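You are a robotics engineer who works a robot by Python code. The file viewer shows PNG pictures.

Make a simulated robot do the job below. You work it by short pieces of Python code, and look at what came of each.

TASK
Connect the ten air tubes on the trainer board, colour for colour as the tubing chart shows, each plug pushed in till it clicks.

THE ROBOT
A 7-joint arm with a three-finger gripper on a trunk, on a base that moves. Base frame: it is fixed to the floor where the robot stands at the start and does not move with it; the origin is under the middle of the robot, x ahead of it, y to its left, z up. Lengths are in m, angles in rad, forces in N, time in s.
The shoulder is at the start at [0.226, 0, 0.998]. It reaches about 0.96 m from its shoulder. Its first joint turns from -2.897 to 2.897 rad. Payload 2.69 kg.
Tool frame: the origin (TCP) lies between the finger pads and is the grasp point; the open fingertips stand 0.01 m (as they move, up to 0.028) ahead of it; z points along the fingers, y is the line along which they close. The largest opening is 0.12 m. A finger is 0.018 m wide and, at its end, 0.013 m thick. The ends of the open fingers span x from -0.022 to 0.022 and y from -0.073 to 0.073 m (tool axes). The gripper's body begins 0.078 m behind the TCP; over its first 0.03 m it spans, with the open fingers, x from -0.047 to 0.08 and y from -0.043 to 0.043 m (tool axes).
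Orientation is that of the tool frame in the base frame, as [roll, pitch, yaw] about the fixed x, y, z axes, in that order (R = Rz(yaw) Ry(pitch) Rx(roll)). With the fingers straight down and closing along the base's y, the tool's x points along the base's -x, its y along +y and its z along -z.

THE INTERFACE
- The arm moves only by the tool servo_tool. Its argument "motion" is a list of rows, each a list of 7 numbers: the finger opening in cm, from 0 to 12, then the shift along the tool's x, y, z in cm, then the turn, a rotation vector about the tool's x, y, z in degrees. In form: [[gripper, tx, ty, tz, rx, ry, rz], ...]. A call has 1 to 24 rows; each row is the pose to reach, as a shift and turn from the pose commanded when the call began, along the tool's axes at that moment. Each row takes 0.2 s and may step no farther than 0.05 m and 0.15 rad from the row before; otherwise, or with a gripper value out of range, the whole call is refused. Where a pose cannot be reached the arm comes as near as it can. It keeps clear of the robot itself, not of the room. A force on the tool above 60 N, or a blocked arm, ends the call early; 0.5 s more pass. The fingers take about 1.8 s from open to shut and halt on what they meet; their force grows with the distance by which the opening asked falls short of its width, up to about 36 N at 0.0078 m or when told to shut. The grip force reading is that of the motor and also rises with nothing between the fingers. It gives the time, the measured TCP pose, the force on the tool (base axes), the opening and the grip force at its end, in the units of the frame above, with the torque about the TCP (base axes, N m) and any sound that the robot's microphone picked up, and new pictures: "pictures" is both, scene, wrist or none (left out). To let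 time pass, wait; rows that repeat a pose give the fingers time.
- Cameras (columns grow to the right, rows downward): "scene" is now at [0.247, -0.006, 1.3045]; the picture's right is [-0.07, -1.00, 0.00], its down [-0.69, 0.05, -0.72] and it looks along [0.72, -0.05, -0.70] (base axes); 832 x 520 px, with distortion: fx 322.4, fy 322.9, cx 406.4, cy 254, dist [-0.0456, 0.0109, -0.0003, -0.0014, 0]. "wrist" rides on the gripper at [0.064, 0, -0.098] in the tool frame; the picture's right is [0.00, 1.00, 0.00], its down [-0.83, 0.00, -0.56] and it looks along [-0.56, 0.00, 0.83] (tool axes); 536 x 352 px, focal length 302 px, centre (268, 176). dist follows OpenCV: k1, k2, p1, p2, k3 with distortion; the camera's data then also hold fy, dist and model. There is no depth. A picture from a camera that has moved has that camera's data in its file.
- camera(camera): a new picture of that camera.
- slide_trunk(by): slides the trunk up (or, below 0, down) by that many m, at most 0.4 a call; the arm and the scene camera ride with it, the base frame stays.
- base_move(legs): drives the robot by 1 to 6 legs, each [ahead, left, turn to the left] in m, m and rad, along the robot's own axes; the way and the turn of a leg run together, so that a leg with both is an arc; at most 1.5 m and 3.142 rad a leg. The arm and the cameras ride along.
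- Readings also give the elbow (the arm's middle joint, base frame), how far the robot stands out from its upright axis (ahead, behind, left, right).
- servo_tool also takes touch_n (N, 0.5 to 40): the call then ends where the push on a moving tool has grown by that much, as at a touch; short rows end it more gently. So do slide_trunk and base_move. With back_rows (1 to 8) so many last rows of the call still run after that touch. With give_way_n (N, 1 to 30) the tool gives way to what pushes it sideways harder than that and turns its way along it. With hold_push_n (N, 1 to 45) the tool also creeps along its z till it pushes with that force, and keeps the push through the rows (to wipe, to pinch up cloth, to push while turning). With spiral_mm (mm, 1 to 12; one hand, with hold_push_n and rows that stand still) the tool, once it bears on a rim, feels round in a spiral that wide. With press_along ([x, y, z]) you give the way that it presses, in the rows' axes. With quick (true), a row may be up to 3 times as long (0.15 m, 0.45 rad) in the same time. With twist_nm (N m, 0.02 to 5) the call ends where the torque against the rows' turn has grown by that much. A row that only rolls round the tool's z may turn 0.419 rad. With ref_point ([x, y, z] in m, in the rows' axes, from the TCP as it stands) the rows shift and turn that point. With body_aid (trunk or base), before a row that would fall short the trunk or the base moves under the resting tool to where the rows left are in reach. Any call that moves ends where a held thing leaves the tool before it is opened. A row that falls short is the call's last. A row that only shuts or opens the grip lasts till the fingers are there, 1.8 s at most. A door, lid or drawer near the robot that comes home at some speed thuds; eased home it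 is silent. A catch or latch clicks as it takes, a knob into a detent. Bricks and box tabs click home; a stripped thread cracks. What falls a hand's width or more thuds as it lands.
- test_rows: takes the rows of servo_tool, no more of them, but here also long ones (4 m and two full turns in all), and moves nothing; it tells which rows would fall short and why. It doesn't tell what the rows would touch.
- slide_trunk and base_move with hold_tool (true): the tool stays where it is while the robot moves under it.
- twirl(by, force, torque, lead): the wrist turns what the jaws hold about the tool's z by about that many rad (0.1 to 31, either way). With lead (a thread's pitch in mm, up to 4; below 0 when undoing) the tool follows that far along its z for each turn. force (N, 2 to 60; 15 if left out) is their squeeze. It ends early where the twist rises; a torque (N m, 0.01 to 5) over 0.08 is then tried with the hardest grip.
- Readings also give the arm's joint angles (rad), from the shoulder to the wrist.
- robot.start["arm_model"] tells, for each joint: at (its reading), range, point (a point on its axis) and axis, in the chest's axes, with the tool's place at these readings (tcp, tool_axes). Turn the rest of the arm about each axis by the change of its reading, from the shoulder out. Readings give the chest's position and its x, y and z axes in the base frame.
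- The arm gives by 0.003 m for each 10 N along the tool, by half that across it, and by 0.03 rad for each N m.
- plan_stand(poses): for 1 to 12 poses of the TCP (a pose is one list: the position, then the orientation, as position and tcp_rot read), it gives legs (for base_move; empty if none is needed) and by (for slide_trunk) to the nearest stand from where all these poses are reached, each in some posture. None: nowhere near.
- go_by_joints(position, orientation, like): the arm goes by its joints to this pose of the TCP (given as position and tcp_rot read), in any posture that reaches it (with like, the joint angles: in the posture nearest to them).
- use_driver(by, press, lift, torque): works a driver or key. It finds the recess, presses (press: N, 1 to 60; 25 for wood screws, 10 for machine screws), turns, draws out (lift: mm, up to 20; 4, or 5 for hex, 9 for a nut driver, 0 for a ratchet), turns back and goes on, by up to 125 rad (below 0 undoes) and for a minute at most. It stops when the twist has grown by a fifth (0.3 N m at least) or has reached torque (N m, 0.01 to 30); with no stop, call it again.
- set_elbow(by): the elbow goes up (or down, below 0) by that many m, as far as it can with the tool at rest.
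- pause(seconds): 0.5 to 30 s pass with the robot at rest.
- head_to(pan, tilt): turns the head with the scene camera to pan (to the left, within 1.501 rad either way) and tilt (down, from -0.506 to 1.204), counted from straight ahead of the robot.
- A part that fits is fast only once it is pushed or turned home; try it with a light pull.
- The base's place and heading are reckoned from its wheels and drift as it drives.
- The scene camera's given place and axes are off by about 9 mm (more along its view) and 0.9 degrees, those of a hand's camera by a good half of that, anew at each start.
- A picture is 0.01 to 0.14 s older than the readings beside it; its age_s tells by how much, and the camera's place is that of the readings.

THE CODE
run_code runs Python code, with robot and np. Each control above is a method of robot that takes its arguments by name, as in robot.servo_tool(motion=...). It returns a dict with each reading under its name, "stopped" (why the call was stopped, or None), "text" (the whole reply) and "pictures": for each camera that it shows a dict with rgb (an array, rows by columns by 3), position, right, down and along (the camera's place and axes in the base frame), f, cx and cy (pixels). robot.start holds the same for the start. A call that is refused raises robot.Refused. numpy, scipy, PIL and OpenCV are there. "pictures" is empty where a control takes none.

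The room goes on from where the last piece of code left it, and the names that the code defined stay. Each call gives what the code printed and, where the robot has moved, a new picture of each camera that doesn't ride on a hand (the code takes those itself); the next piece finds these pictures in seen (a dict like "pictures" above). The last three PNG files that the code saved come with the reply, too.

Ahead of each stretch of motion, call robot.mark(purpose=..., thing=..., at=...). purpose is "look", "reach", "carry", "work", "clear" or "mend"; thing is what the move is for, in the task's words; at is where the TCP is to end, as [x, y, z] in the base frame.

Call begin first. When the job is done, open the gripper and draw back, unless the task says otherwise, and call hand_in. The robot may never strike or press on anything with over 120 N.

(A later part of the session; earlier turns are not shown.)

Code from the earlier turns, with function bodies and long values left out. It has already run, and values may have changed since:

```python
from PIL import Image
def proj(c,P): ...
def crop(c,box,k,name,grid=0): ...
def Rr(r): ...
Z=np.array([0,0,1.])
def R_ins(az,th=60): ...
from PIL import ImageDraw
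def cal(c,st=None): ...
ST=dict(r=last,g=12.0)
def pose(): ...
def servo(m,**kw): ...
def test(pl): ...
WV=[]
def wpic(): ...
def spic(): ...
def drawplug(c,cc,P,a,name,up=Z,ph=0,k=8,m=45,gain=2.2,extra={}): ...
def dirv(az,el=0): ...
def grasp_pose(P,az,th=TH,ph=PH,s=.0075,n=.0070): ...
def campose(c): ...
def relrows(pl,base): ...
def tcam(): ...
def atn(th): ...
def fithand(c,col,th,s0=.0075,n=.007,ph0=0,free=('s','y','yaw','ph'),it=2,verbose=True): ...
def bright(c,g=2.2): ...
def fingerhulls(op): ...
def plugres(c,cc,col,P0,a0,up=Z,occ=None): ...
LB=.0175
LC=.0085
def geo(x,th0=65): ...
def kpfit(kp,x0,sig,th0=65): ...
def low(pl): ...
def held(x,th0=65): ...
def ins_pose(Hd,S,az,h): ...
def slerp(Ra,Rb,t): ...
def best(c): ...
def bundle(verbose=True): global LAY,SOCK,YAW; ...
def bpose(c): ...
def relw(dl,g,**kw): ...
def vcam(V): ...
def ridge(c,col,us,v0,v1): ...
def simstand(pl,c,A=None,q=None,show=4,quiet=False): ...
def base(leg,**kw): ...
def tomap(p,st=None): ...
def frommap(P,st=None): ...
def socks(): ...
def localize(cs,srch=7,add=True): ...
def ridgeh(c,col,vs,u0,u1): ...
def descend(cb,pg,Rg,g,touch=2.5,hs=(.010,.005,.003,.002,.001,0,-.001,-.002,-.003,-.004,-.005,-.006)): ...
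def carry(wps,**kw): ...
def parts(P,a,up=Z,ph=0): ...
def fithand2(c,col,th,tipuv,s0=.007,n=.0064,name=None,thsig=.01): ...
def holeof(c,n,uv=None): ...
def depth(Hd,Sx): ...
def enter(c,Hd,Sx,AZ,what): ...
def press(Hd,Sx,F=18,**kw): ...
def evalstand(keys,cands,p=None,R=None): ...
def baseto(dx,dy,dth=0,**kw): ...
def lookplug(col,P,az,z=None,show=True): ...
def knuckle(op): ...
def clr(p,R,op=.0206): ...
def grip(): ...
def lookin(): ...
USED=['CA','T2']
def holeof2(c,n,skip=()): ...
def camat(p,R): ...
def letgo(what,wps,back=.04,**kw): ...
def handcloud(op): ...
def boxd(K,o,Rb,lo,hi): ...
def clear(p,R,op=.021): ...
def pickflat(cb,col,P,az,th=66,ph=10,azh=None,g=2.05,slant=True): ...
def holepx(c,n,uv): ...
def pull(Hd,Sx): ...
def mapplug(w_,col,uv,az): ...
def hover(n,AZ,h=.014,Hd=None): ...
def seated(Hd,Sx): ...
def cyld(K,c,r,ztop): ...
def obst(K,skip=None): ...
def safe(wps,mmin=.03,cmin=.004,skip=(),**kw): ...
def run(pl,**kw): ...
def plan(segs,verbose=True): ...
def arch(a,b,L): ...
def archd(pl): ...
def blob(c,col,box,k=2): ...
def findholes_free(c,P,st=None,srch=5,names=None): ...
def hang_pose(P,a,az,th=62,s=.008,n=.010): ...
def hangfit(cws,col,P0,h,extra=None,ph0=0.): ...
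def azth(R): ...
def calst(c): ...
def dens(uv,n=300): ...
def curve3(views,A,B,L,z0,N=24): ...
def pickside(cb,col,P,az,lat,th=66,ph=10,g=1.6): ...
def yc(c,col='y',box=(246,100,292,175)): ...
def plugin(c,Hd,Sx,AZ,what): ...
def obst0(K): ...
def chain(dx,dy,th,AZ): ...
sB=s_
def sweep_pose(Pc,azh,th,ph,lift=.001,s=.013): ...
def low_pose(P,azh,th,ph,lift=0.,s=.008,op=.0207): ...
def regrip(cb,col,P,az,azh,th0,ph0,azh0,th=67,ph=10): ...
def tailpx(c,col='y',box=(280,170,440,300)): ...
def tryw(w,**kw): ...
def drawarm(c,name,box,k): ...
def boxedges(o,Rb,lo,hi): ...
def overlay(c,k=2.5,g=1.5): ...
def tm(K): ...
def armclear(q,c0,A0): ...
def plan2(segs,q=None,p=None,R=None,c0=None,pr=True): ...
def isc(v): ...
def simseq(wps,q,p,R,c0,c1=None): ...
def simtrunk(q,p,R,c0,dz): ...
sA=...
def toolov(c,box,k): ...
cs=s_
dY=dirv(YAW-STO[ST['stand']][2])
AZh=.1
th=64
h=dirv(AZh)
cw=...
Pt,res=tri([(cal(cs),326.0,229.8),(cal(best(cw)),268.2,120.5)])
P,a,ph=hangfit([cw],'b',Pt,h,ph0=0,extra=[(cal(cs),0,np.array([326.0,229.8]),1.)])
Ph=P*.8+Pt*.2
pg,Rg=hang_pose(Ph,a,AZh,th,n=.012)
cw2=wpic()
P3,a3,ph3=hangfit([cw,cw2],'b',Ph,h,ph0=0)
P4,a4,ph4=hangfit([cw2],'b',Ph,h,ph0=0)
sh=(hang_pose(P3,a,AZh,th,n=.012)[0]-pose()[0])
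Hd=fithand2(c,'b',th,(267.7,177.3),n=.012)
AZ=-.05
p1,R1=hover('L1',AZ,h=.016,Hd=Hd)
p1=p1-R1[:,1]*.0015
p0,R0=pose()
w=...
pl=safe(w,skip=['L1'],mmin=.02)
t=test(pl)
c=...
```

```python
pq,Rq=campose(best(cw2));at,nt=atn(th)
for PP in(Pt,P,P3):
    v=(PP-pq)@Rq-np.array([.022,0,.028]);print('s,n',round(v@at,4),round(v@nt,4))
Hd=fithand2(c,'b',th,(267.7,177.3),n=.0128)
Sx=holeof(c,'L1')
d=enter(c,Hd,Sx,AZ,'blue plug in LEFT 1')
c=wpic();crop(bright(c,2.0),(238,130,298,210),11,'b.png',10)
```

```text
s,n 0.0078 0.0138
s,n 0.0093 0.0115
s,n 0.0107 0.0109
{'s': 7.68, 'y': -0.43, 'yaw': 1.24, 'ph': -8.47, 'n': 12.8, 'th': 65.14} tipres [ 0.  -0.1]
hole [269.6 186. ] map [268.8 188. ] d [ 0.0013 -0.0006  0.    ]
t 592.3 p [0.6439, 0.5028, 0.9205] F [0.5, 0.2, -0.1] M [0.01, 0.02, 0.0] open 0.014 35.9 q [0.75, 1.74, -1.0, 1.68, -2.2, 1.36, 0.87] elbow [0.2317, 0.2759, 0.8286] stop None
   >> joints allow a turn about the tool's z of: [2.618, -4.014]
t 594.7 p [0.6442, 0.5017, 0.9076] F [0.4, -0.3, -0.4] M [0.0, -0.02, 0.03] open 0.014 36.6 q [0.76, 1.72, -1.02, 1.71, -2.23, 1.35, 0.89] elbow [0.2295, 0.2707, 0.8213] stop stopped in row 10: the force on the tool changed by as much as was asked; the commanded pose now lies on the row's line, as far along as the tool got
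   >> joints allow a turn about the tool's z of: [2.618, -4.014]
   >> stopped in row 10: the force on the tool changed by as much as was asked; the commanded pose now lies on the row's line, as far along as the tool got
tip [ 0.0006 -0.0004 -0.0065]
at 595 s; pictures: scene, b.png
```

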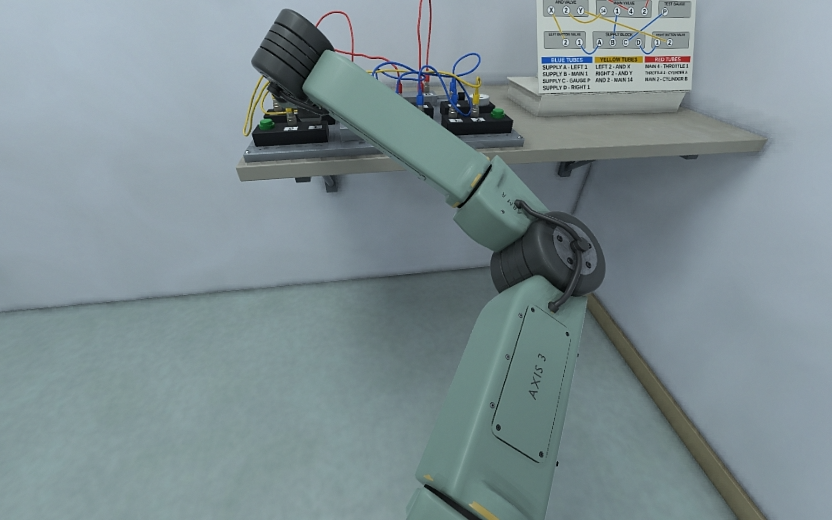

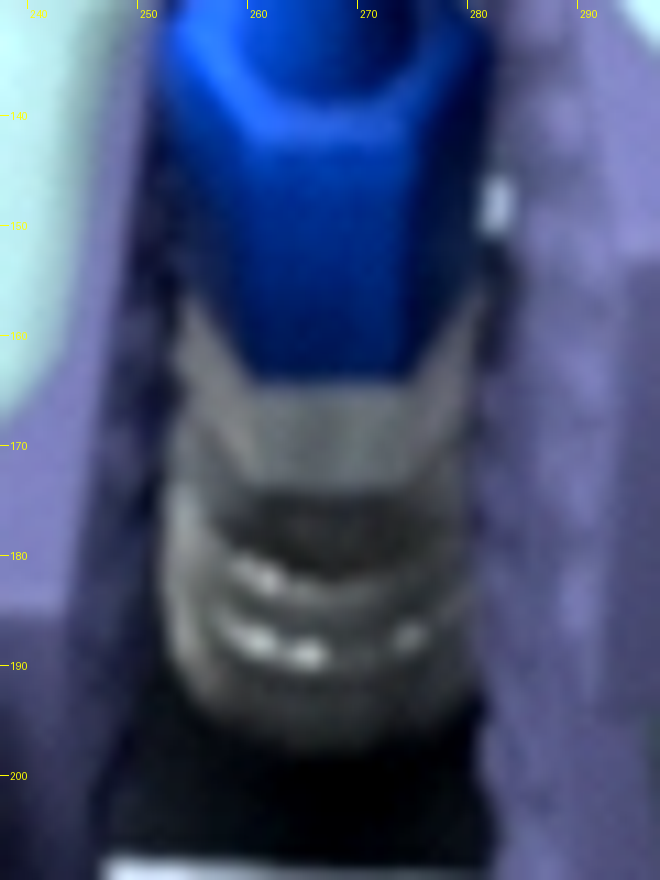

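```python
r=press(Hd,Sx,F=22)
if not('snap' in r['text'] or 'click' in r['text']) and depth(Hd,Sx)[2]<-.008: r=press(Hd,Sx,F=27)
if 'snap' in r['text'] or 'click' in r['text']:
    pull(Hd,Sx);print(seated(Hd,Sx))
c=wpic();crop(bright(c,2.0),(238,130,298,210),11,'b.png',10)
```

```text
t 595.9 p [0.643, 0.5013, 0.9045] F [6.7, -0.2, 20.2] M [-0.03, -0.59, -0.02] open 0.014 35.9 q [0.77, 1.7, -1.03, 1.74, -2.27, 1.34, 0.92] elbow [0.2287, 0.2685, 0.8171] stop None
   >> mean force: [5.27, -0.41, 12.66]
   >> joints allow a turn about the tool's z of: [2.618, -4.189]
tip [ 0.0003 -0.001  -0.009 ]
t 597.1 p [0.6428, 0.5021, 0.9025] F [10.6, -1.0, 26.4] M [-0.07, -0.72, -0.04] open 0.014 36.5 q [0.77, 1.7, -1.04, 1.75, -2.28, 1.34, 0.92] elbow [0.2275, 0.2693, 0.8115] stop None
   >> mean force: [8.36, -0.75, 23.57]
   >> joints allow a turn about the tool's z of: [2.618, -4.189]
tip [ 0.0004 -0.0002 -0.0108]
at 597 s; pictures: scene, b.png
```

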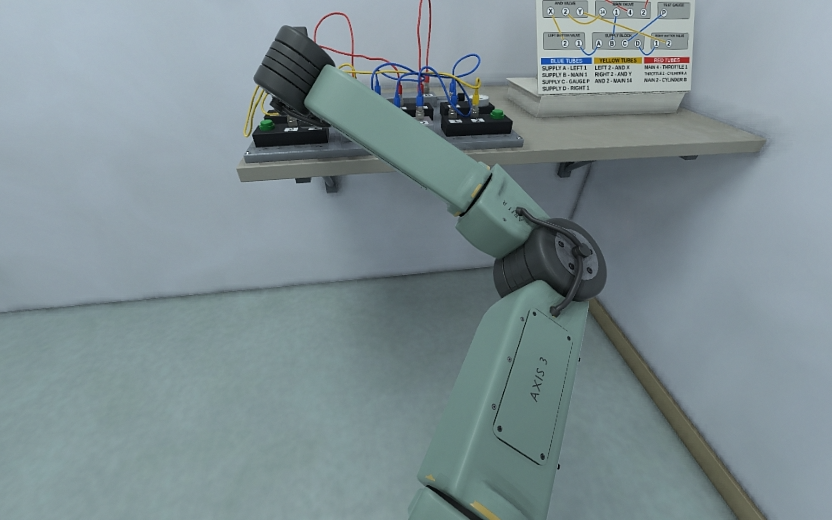

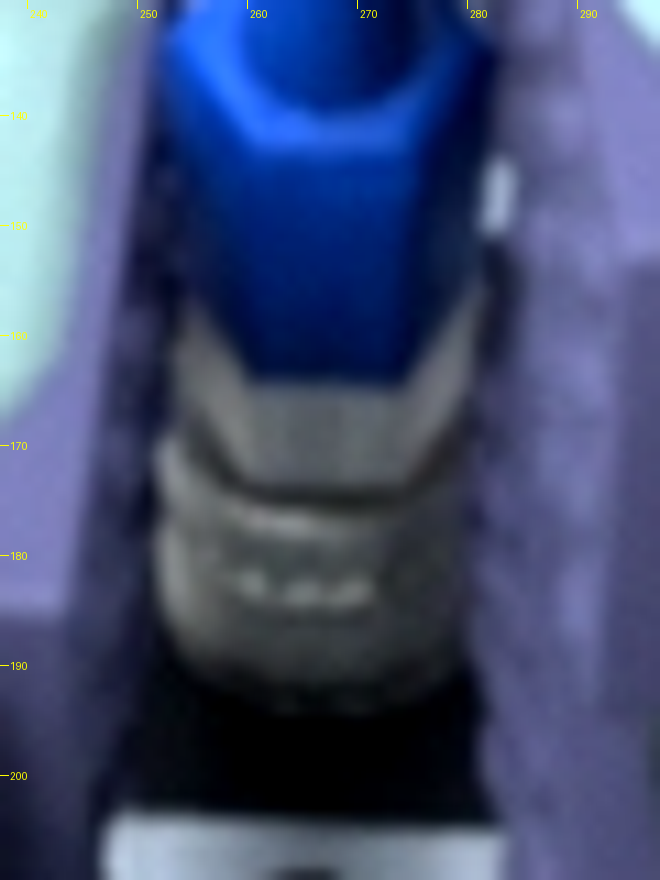

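```python
p,R=pose();sv=np.array([.0025,0,0])@R*100
r=servo([[0,*(sv*t).tolist(),0,0,0] for t in(.4,.8,1,1,1)],hold_push_n=27,press_along=(R.T@-Z).tolist());print('tip',depth(Hd,Sx))
if 'snap' in r['text'] or 'click' in r['text']:
    pull(Hd,Sx);print(seated(Hd,Sx))
c=wpic();crop(bright(c,2.0),(238,110,298,210),10,'b.png',10)
```

```text
t 598.3 p [0.6435, 0.502, 0.9028] F [2.7, -3.1, 26.3] M [-0.14, -0.57, -0.06] open 0.014 36.3 q [0.77, 1.7, -1.04, 1.75, -2.28, 1.34, 0.92] elbow [0.2268, 0.2654, 0.8121] stop None
   >> mean force: [3.01, -2.24, 25.69]
   >> joints allow a turn about the tool's z of: [2.618, -4.189]
tip [ 0.001  -0.0004 -0.0105]
at 598 s; pictures: scene, b.png
```

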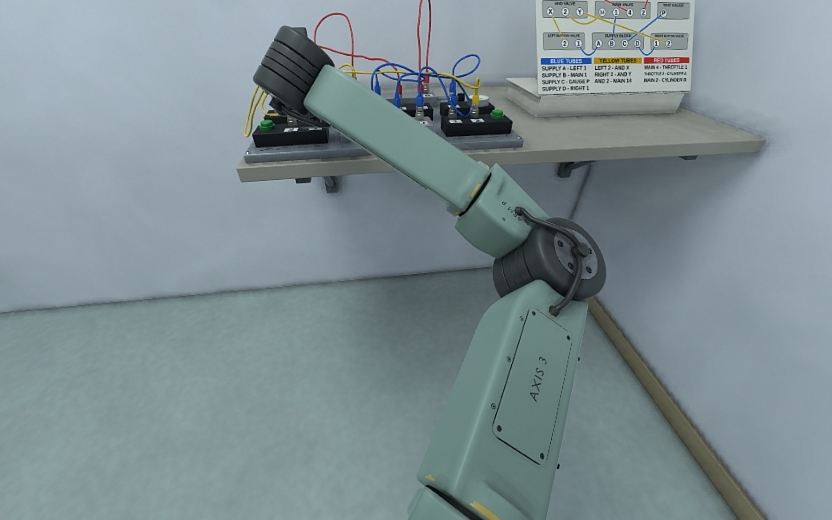

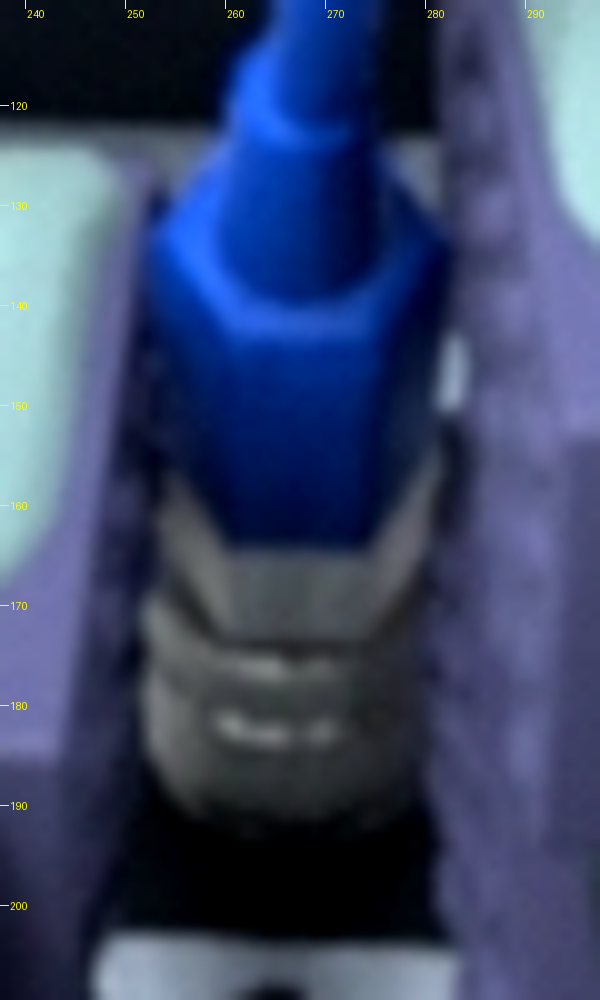

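```python
L=[(i,cq) for i,cq in enumerate(WV) if cq['r'].get('mean force',[0,0,0])[2]<-3]
ims=[];seen_=set()
for i,cq in L:
    key=tuple(cq['r']['position'])
    if key in seen_: continue
    seen_.add(key);print(i,cq['r']['position'],np.round(cq['r']['tcp_rot'],2),cq['r']['opening']);ims.append(np.array(crop(bright(cq,2.0),(245,110,290,205),5,'t.png',10)))
ims.append(np.array(crop(bright(c,2.0),(245,110,290,205),5,'t.png',10)))
while len(ims)%7: ims.append(ims[0]*0)
Image.fromarray(np.vstack([np.hstack(ims[i:i+7]) for i in range(0,len(ims),7)])).save('a.png')
x,g_=fithand(c,'b',th,s0=.007,n=.0138,ph0=-.1,free=('s','y','yaw','ph','th'));p,R=pose();print('axis in world',(R@g_[1]).round(3),'by Hd',(R@Hd['a']).round(3))
x,g_=fithand(WV[-4],'b',th,s0=.007,n=.0138,ph0=-.1,free=('s','y','yaw','ph','th'));print(WV[-4]['r']['ft_force'],(Rr(WV[-4]['r'])@g_[1]).round(3))
```

```text
22 [0.8399, 0.4919, 0.9017] [-2.92 -1.15 -0.1 ] 0.0129
47 [0.8154, 0.2291, 0.902] [-3.   -1.14  0.28] 0.0125
56 [0.7419, 0.5315, 0.902] [-3.   -1.15  0.27] 0.0123
65 [0.73, 0.4174, 0.9065] [ 3.09 -1.05  0.15] 0.0122
75 [0.7485, 0.5774, 0.9019] [-3.   -1.14  0.23] 0.0124
96 [0.6472, 0.5517, 0.9034] [-3.1  -1.09  0.06] 0.0142
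102 [0.7237, 0.3707, 0.9025] [-2.94 -1.13 -0.28] 0.0127
108 [0.6247, 0.3928, 0.9034] [-3.13 -1.08  0.  ] 0.0134
119 [0.6162, 0.3492, 0.901] [-2.96 -1.16 -0.16] 0.0126
126 [0.6074, 0.2415, 0.9] [-3.   -1.22 -0.35] 0.0126
133 [0.6188, 0.3055, 0.9056] [ 3.14 -1.1  -0.12] 0.0135
161 [0.744, 0.4853, 0.9021] [ 3.13 -1.01  0.14] 0.0144
173 [0.6336, 0.43, 0.9017] [ 0.33 -1.45  3.02] 0.0142
{'s': 4.49, 'y': 0.136, 'yaw': -2.105, 'ph': -4.032, 'n': 13.8, 'th': 69.84, 'e': 0.162}
axis in world [-0.038  0.064 -0.997] by Hd [ 0.041  0.001 -0.999]
{'s': 4.893, 'y': -0.366, 'yaw': 0.921, 'ph': -3.277, 'n': 13.8, 'th': 69.145, 'e': 0.095}
[0.0, 0.6, 0.4] [-0.084  0.007 -0.996]
at 598 s; pictures: t.png, a.png
```

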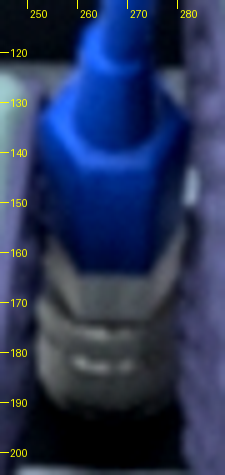

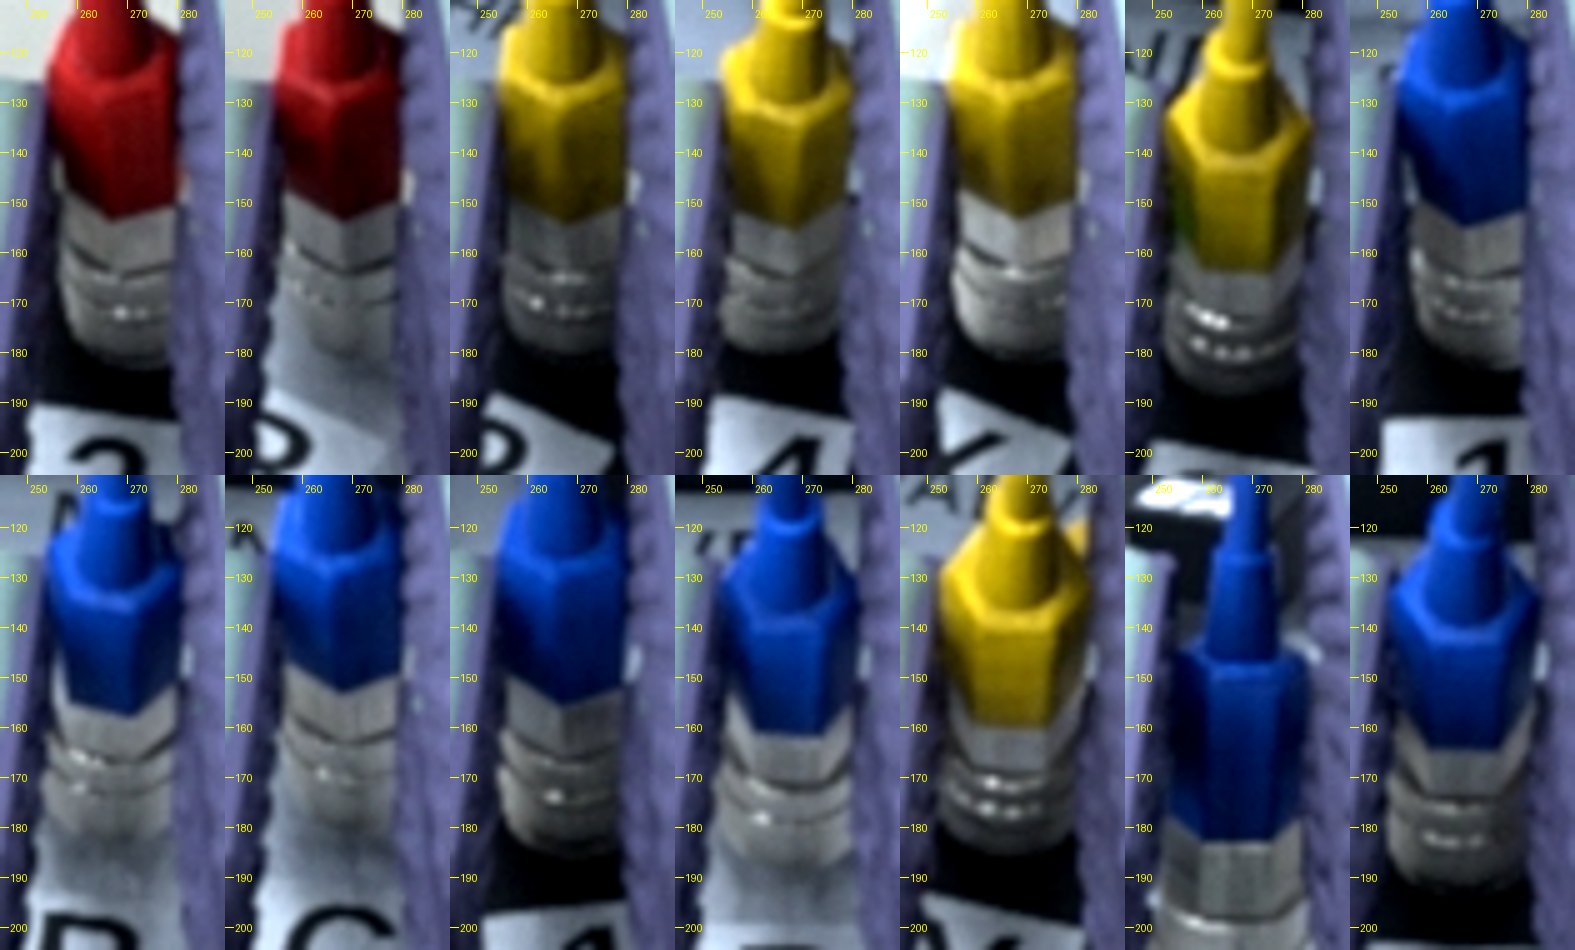

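```python
p,R=pose();sv=np.array([.0018,-.0007,0])@R*100
r=servo([[0,*(sv*t).tolist(),0,0,0] for t in(.3,.6,.9,1,1)],hold_push_n=34,press_along=(R.T@-Z).tolist());print('tip',depth(Hd,Sx))
if 'snap' in r['text'] or 'click' in r['text']:
    pull(Hd,Sx);print(seated(Hd,Sx))
c=wpic();crop(bright(c,2.0),(238,110,298,210),10,'b.png',10)
```

```text
t 599.5 p [0.6428, 0.5019, 0.9009] F [0.0, -2.2, 33.3] M [-0.08, -0.61, -0.01] open 0.014 35.8 q [0.77, 1.69, -1.04, 1.76, -2.29, 1.33, 0.92] elbow [0.2265, 0.2648, 0.8081] stop None
   >> joints allow a turn about the tool's z of: [2.618, -4.189]
tip [ 0.0006 -0.0004 -0.0123]
at 600 s; pictures: scene, b.png
```

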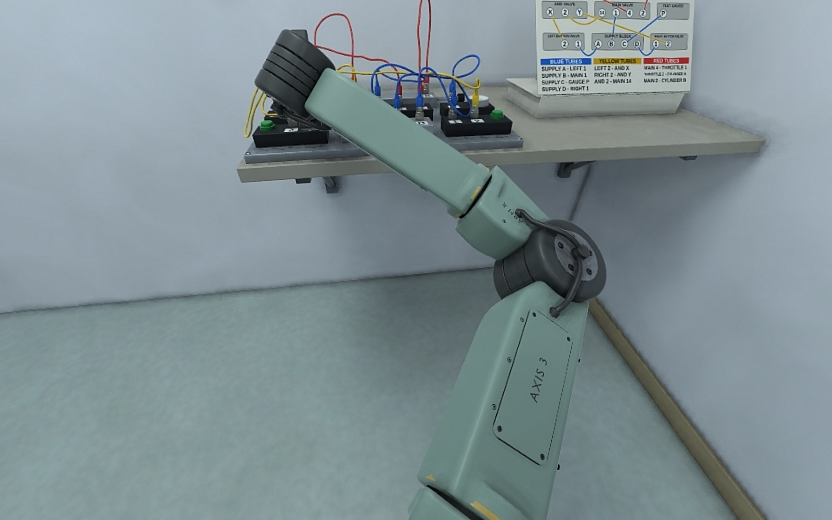

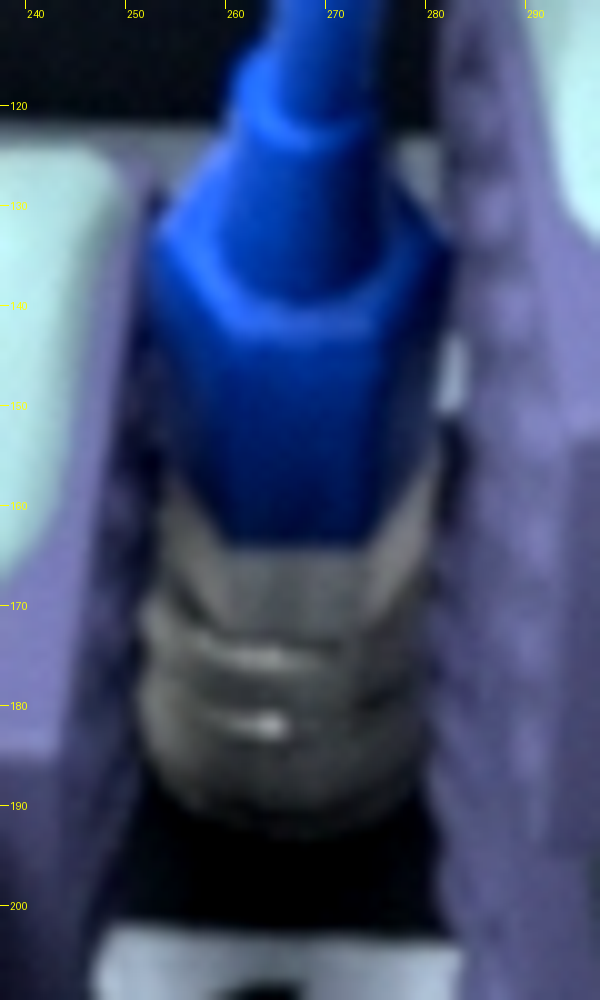

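```python
r=pull(Hd,Sx)
c=wpic();crop(bright(c,2.0),(238,110,298,210),10,'b.png',10)
```

```text
t 600.4 p [0.6447, 0.5014, 0.9027] F [-12.5, -1.4, -8.8] M [0.09, 0.46, -0.05] open 0.014 35.8 q [0.75, 1.72, -1.03, 1.7, -2.22, 1.37, 0.89] elbow [0.2292, 0.2703, 0.8191] stop None
   >> mean force: [-12.66, -0.91, -7.05]
   >> joints allow a turn about the tool's z of: [2.618, -4.014]
   >> heard: snap
tip [-0.     -0.0008 -0.012 ]
at 600 s; pictures: scene, b.png
```

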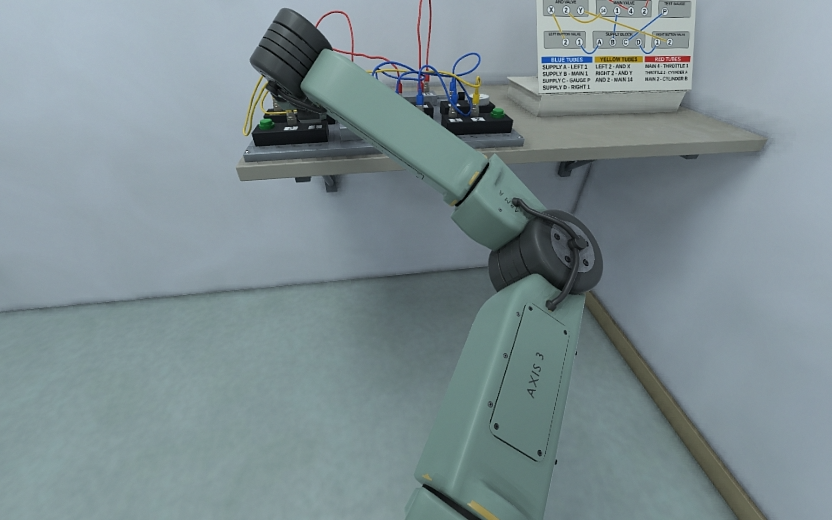

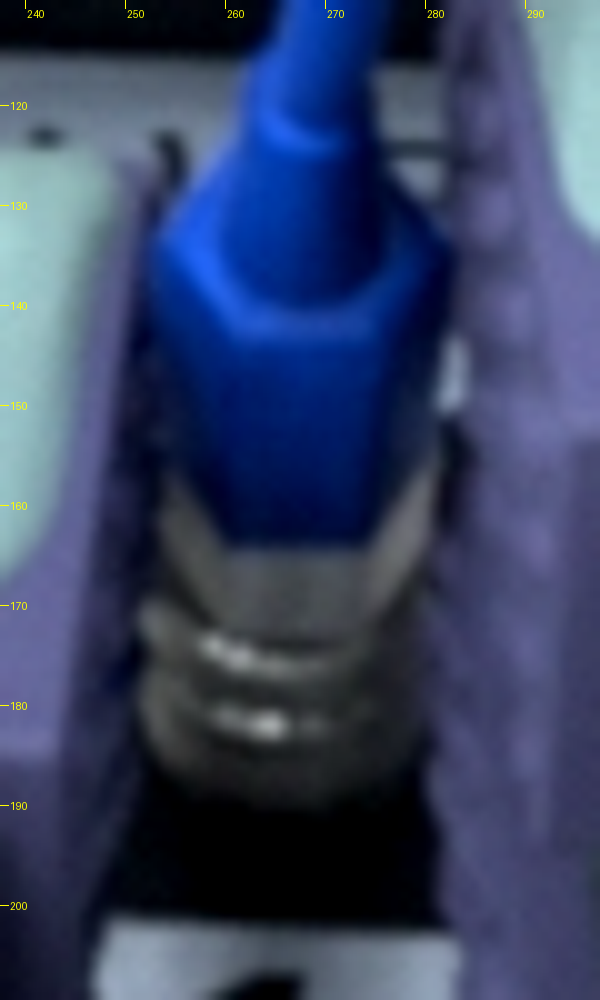

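```python
sv=np.array([-.0038,-.0003,-.0005])
r=relw([sv*.5,sv,sv,sv],0);print('tip',depth(Hd,Sx))
c=wpic();crop(bright(c,2.0),(238,110,298,210),10,'b.png',10)
```

```text
t 601.3 p [0.6445, 0.5014, 0.9025] F [-2.4, -0.9, -4.1] M [0.04, 0.21, 0.04] open 0.014 35.4 q [0.76, 1.72, -1.03, 1.71, -2.22, 1.36, 0.9] elbow [0.2334, 0.2748, 0.8214] stop None
   >> mean force: [-2.53, -0.83, -4.57]
   >> joints allow a turn about the tool's z of: [2.618, -4.014]
tip [ 0.0002 -0.0008 -0.012 ]
at 601 s; pictures: scene, b.png
```

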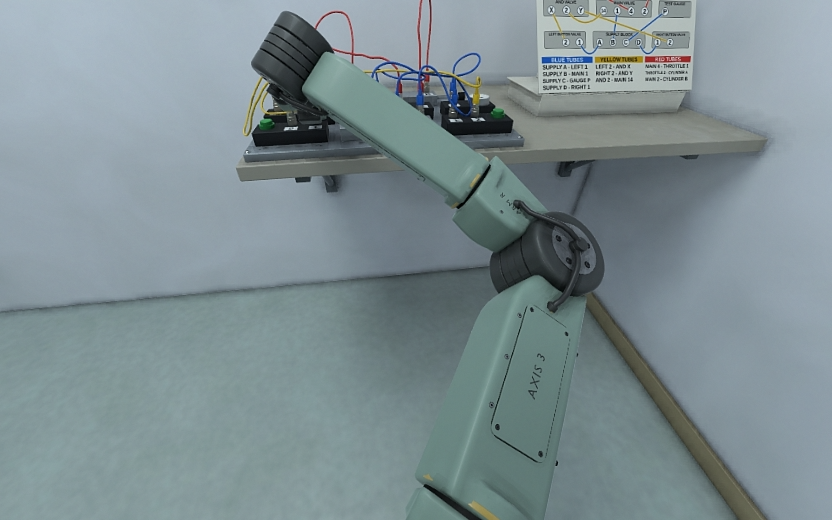

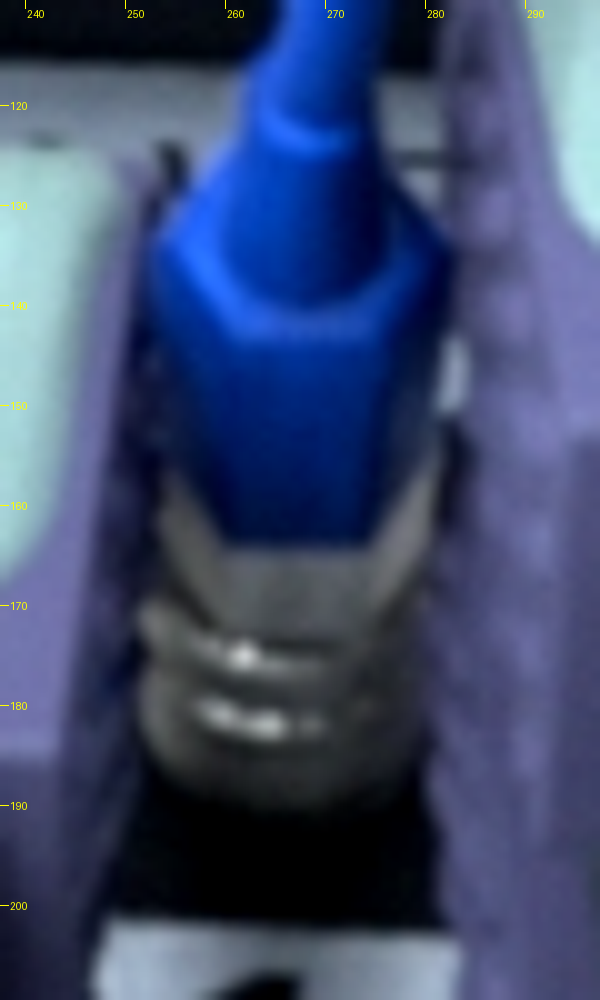

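```python
USED.append('L1');p,R=pose();hh=R[:,2]*[1,1,0];hh/=np.linalg.norm(hh)
Re=R_ins(-.1,80)
w=[((.535,.47,.975),slerp(R,Re,.4),4),((.47,.385,1.01),Re,9)]
pl0=safe([(p-hh*.04+Z*.022,R,2.3)]+w,g0=2.3,skip=['L1']);t=test(pl0)
if 'every row is in reach' in t['text']:
    pl=letgo('blue plug in LEFT 1',w,skip=['L1'])
    robot.mark(purpose='clear',thing='trainer board',at=[.47,.385,1.01])
    run(pl);c=wpic();crop(bright(c,1.25),(0,0,536,352),3,'a.png',20);s_=spic();crop(bright(s_,1.2),(220,0,560,200),4.6,'b.png',20)
```

```text
rows 10 margin 0.37 err 0.0 elb [0.08 0.18 0.82] [0.23 0.27 0.85] q [ 1.24  1.69 -0.69  2.11 -2.09  1.36  0.86] 
   hand {'blocks': 0.0147, 'sock': 0.0216, 'plugs': 0.0159} arm {}
every row is in reach
rows 10 margin 0.37 err 0.0 elb [0.08 0.18 0.82] [0.23 0.27 0.85] q [ 1.24  1.69 -0.69  2.11 -2.09  1.36  0.86] 
   hand {'blocks': 0.0147, 'sock': 0.0216, 'plugs': 0.0159} arm {}
t 602.1 p [0.6449, 0.5012, 0.9039] F [-0.1, 0.1, 0.6] M [-0.01, 0.06, 0.0] open 0.0229 0.1 q [0.76, 1.72, -1.03, 1.72, -2.23, 1.36, 0.9] elbow [0.232, 0.2711, 0.8217] stop None
   >> joints allow a turn about the tool's z of: [2.618, -4.014]
t 604.5 p [0.4704, 0.387, 1.0088] F [-0.9, 0.2, -0.5] M [-0.02, -0.03, -0.01] open 0.0896 0.1 q [1.18, 1.64, -0.66, 2.11, -2.13, 1.42, 0.82] elbow [0.1003, 0.1827, 0.8024] stop None
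   >> joints allow a turn about the tool's z of: [2.793, -2.269]
at 605 s; pictures: scene, a.png, b.png
```

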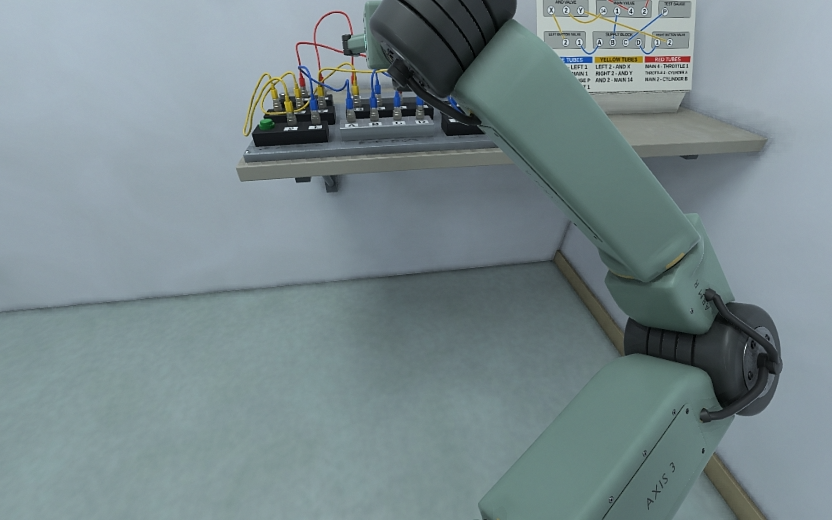

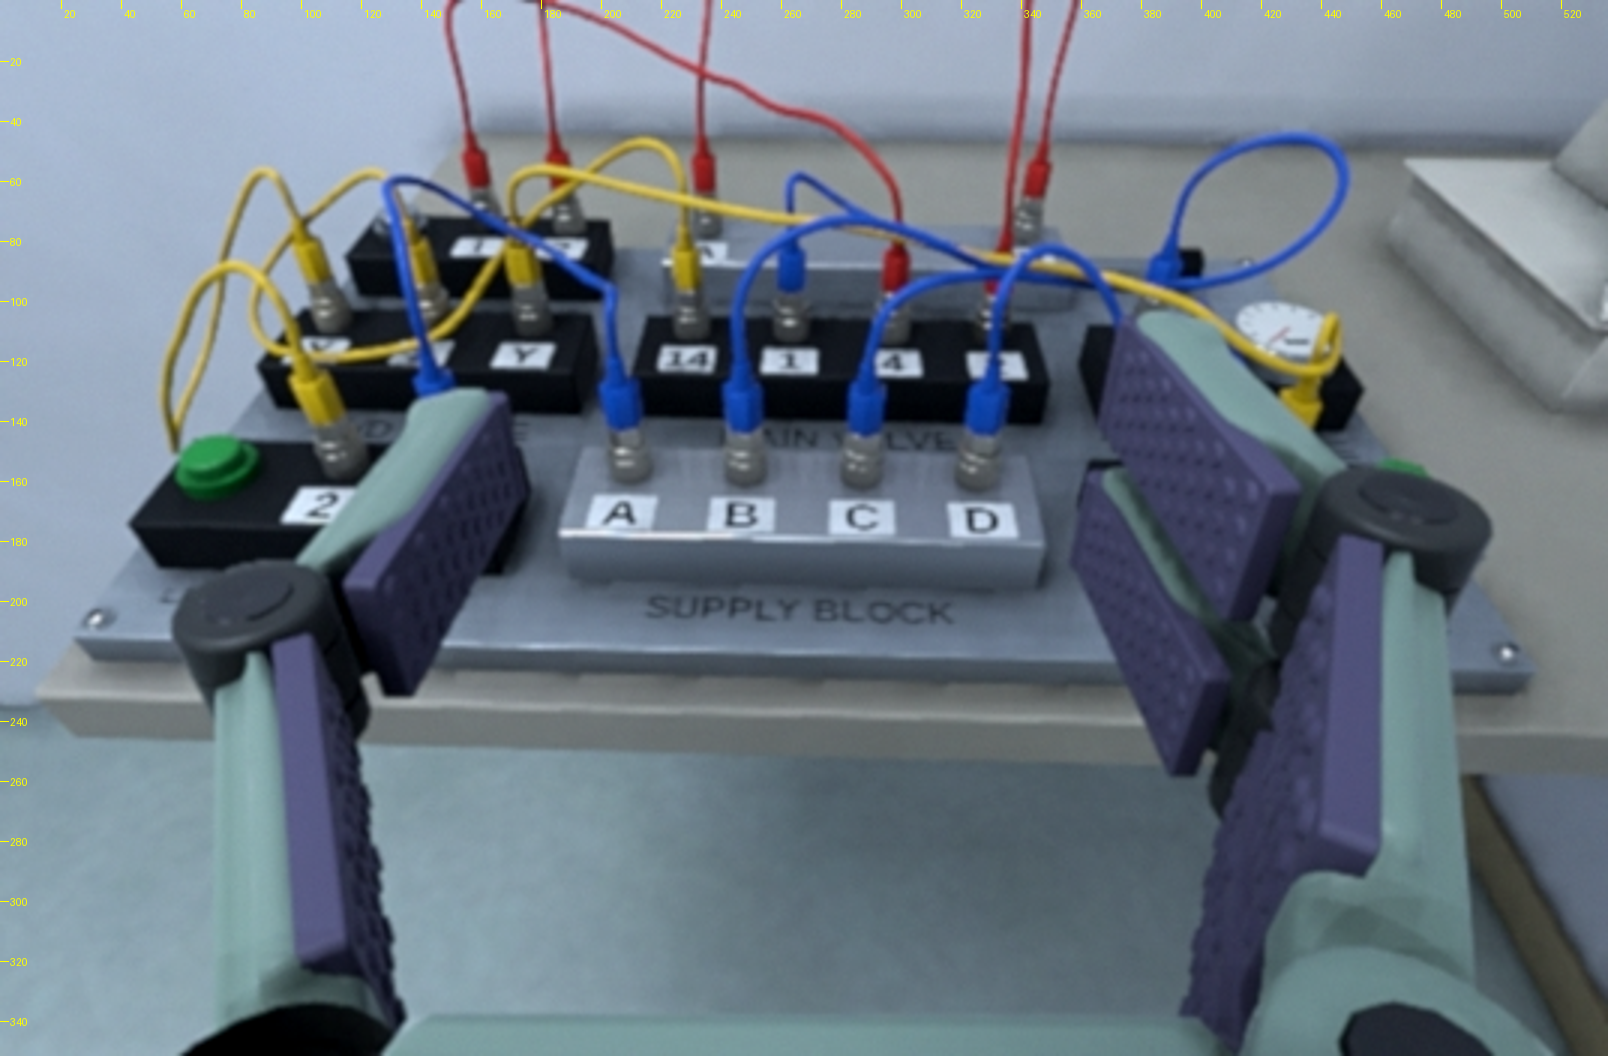

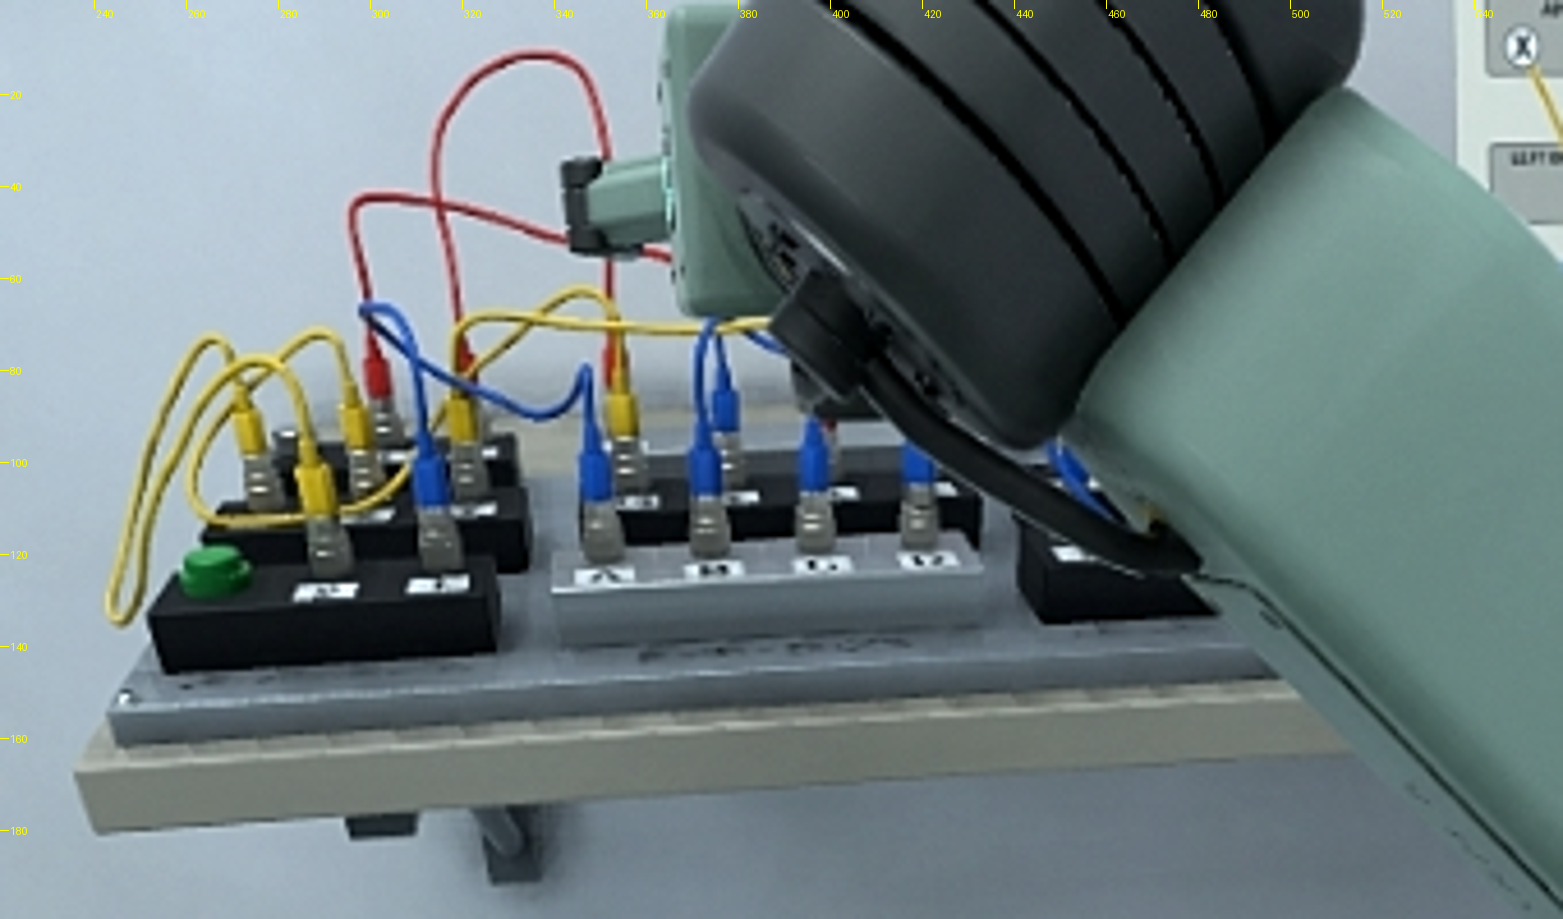

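```python
COL=dict(L2='y',L1='b',A='b',B='b',C='b',D='b',R1='b',R2='y',X='y',A2='y',Y='y',M14='y',M1='b',M4='r',M2='r',P='b',T1='r',T2='r',CA='r',CB='r')
def seatov(cq,cc,box,k,name):
    im=crop(bright(cq,1.3),box,k,name,0);d=ImageDraw.Draw(im)
    for n_,S_ in socks().items():
        for dz_ in(LC,LC+LB):
            u,v=(proj(cc,S_+Z*dz_-dY*.006)[0]-box[:2]+.5)*k;d.line([(u-22,v),(u-10,v)],fill=(0,255,0));d.line([(u+10,v),(u+22,v)],fill=(0,255,0))
    im.save(name)
seatov(c,cal(best(c)),(80,30,450,180),4.4,'a.png')
seatov(cs,cal(cs),(400,40,530,150),9,'b.png')
crop(sA,(330,80,470,235),7,'t.png',0);im=crop(sB,(430,110,680,320),5,'c.png',0)
```

```text
at 605 s; pictures: b.png, t.png, c.png
```

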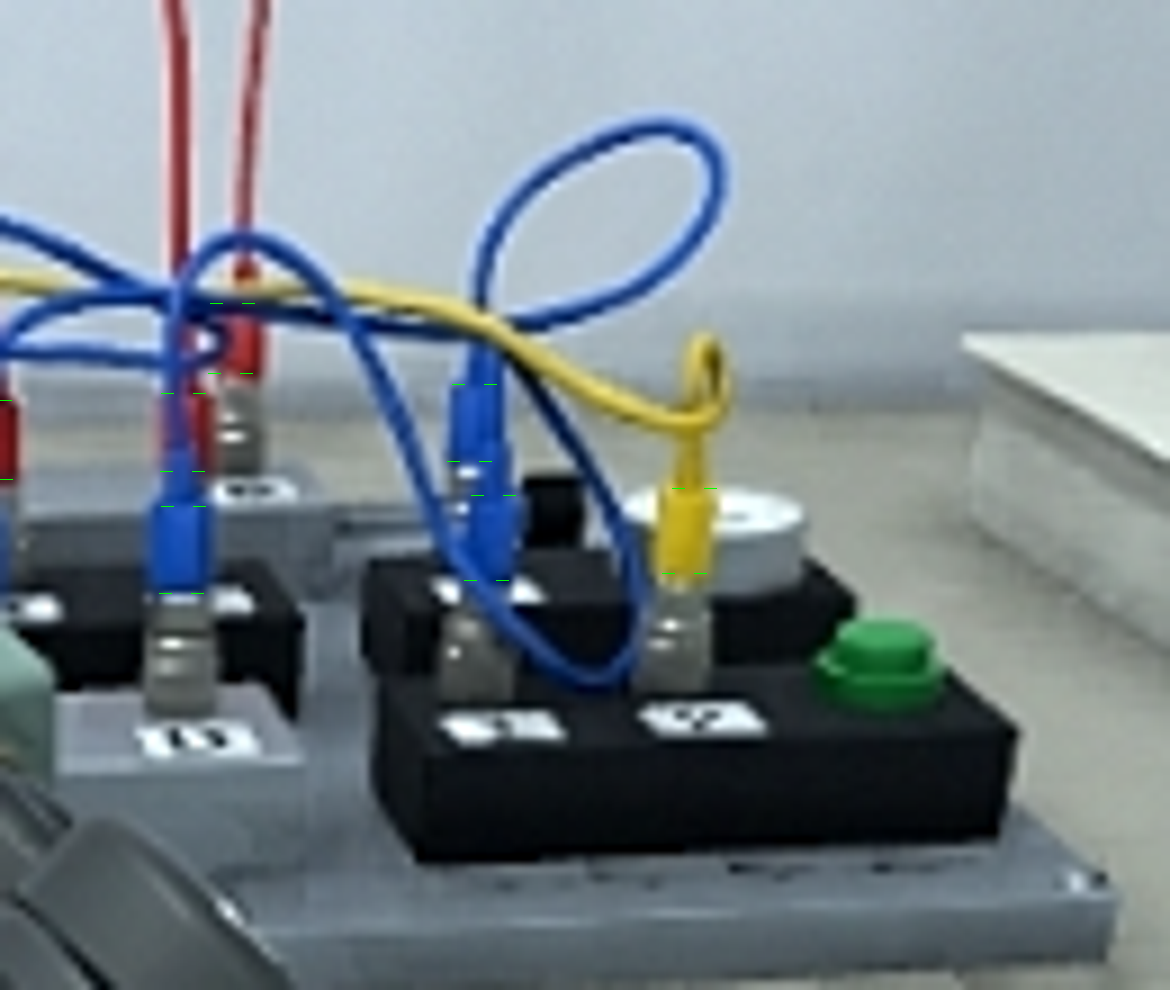

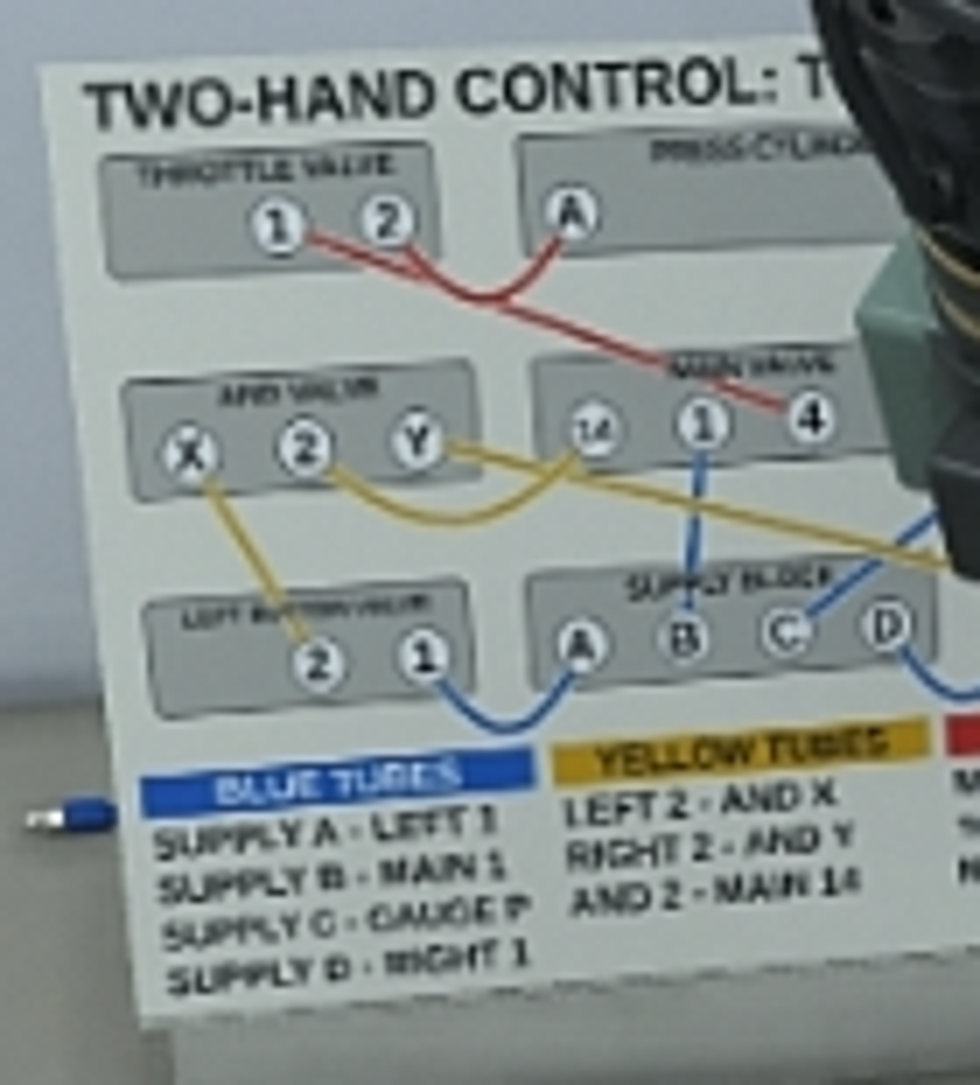

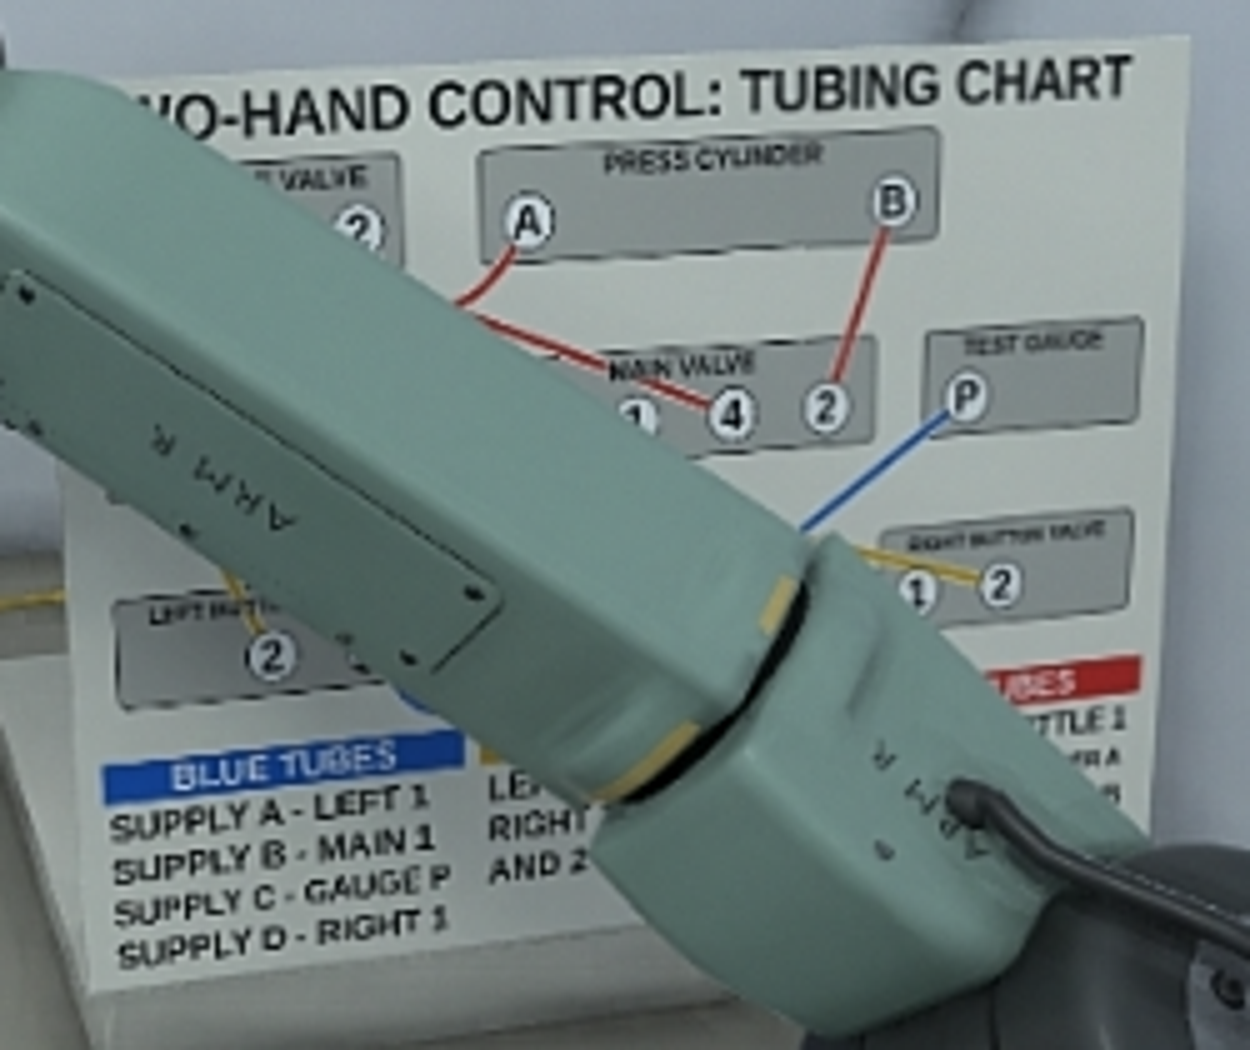

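```python
seatov(c,cal(best(c)),(80,30,450,180),4.4,'a.png')
seatov(s_,cal(s_),(255,55,435,135),9,'b.png')
```

```text
at 605 s; pictures: a.png, b.png
```

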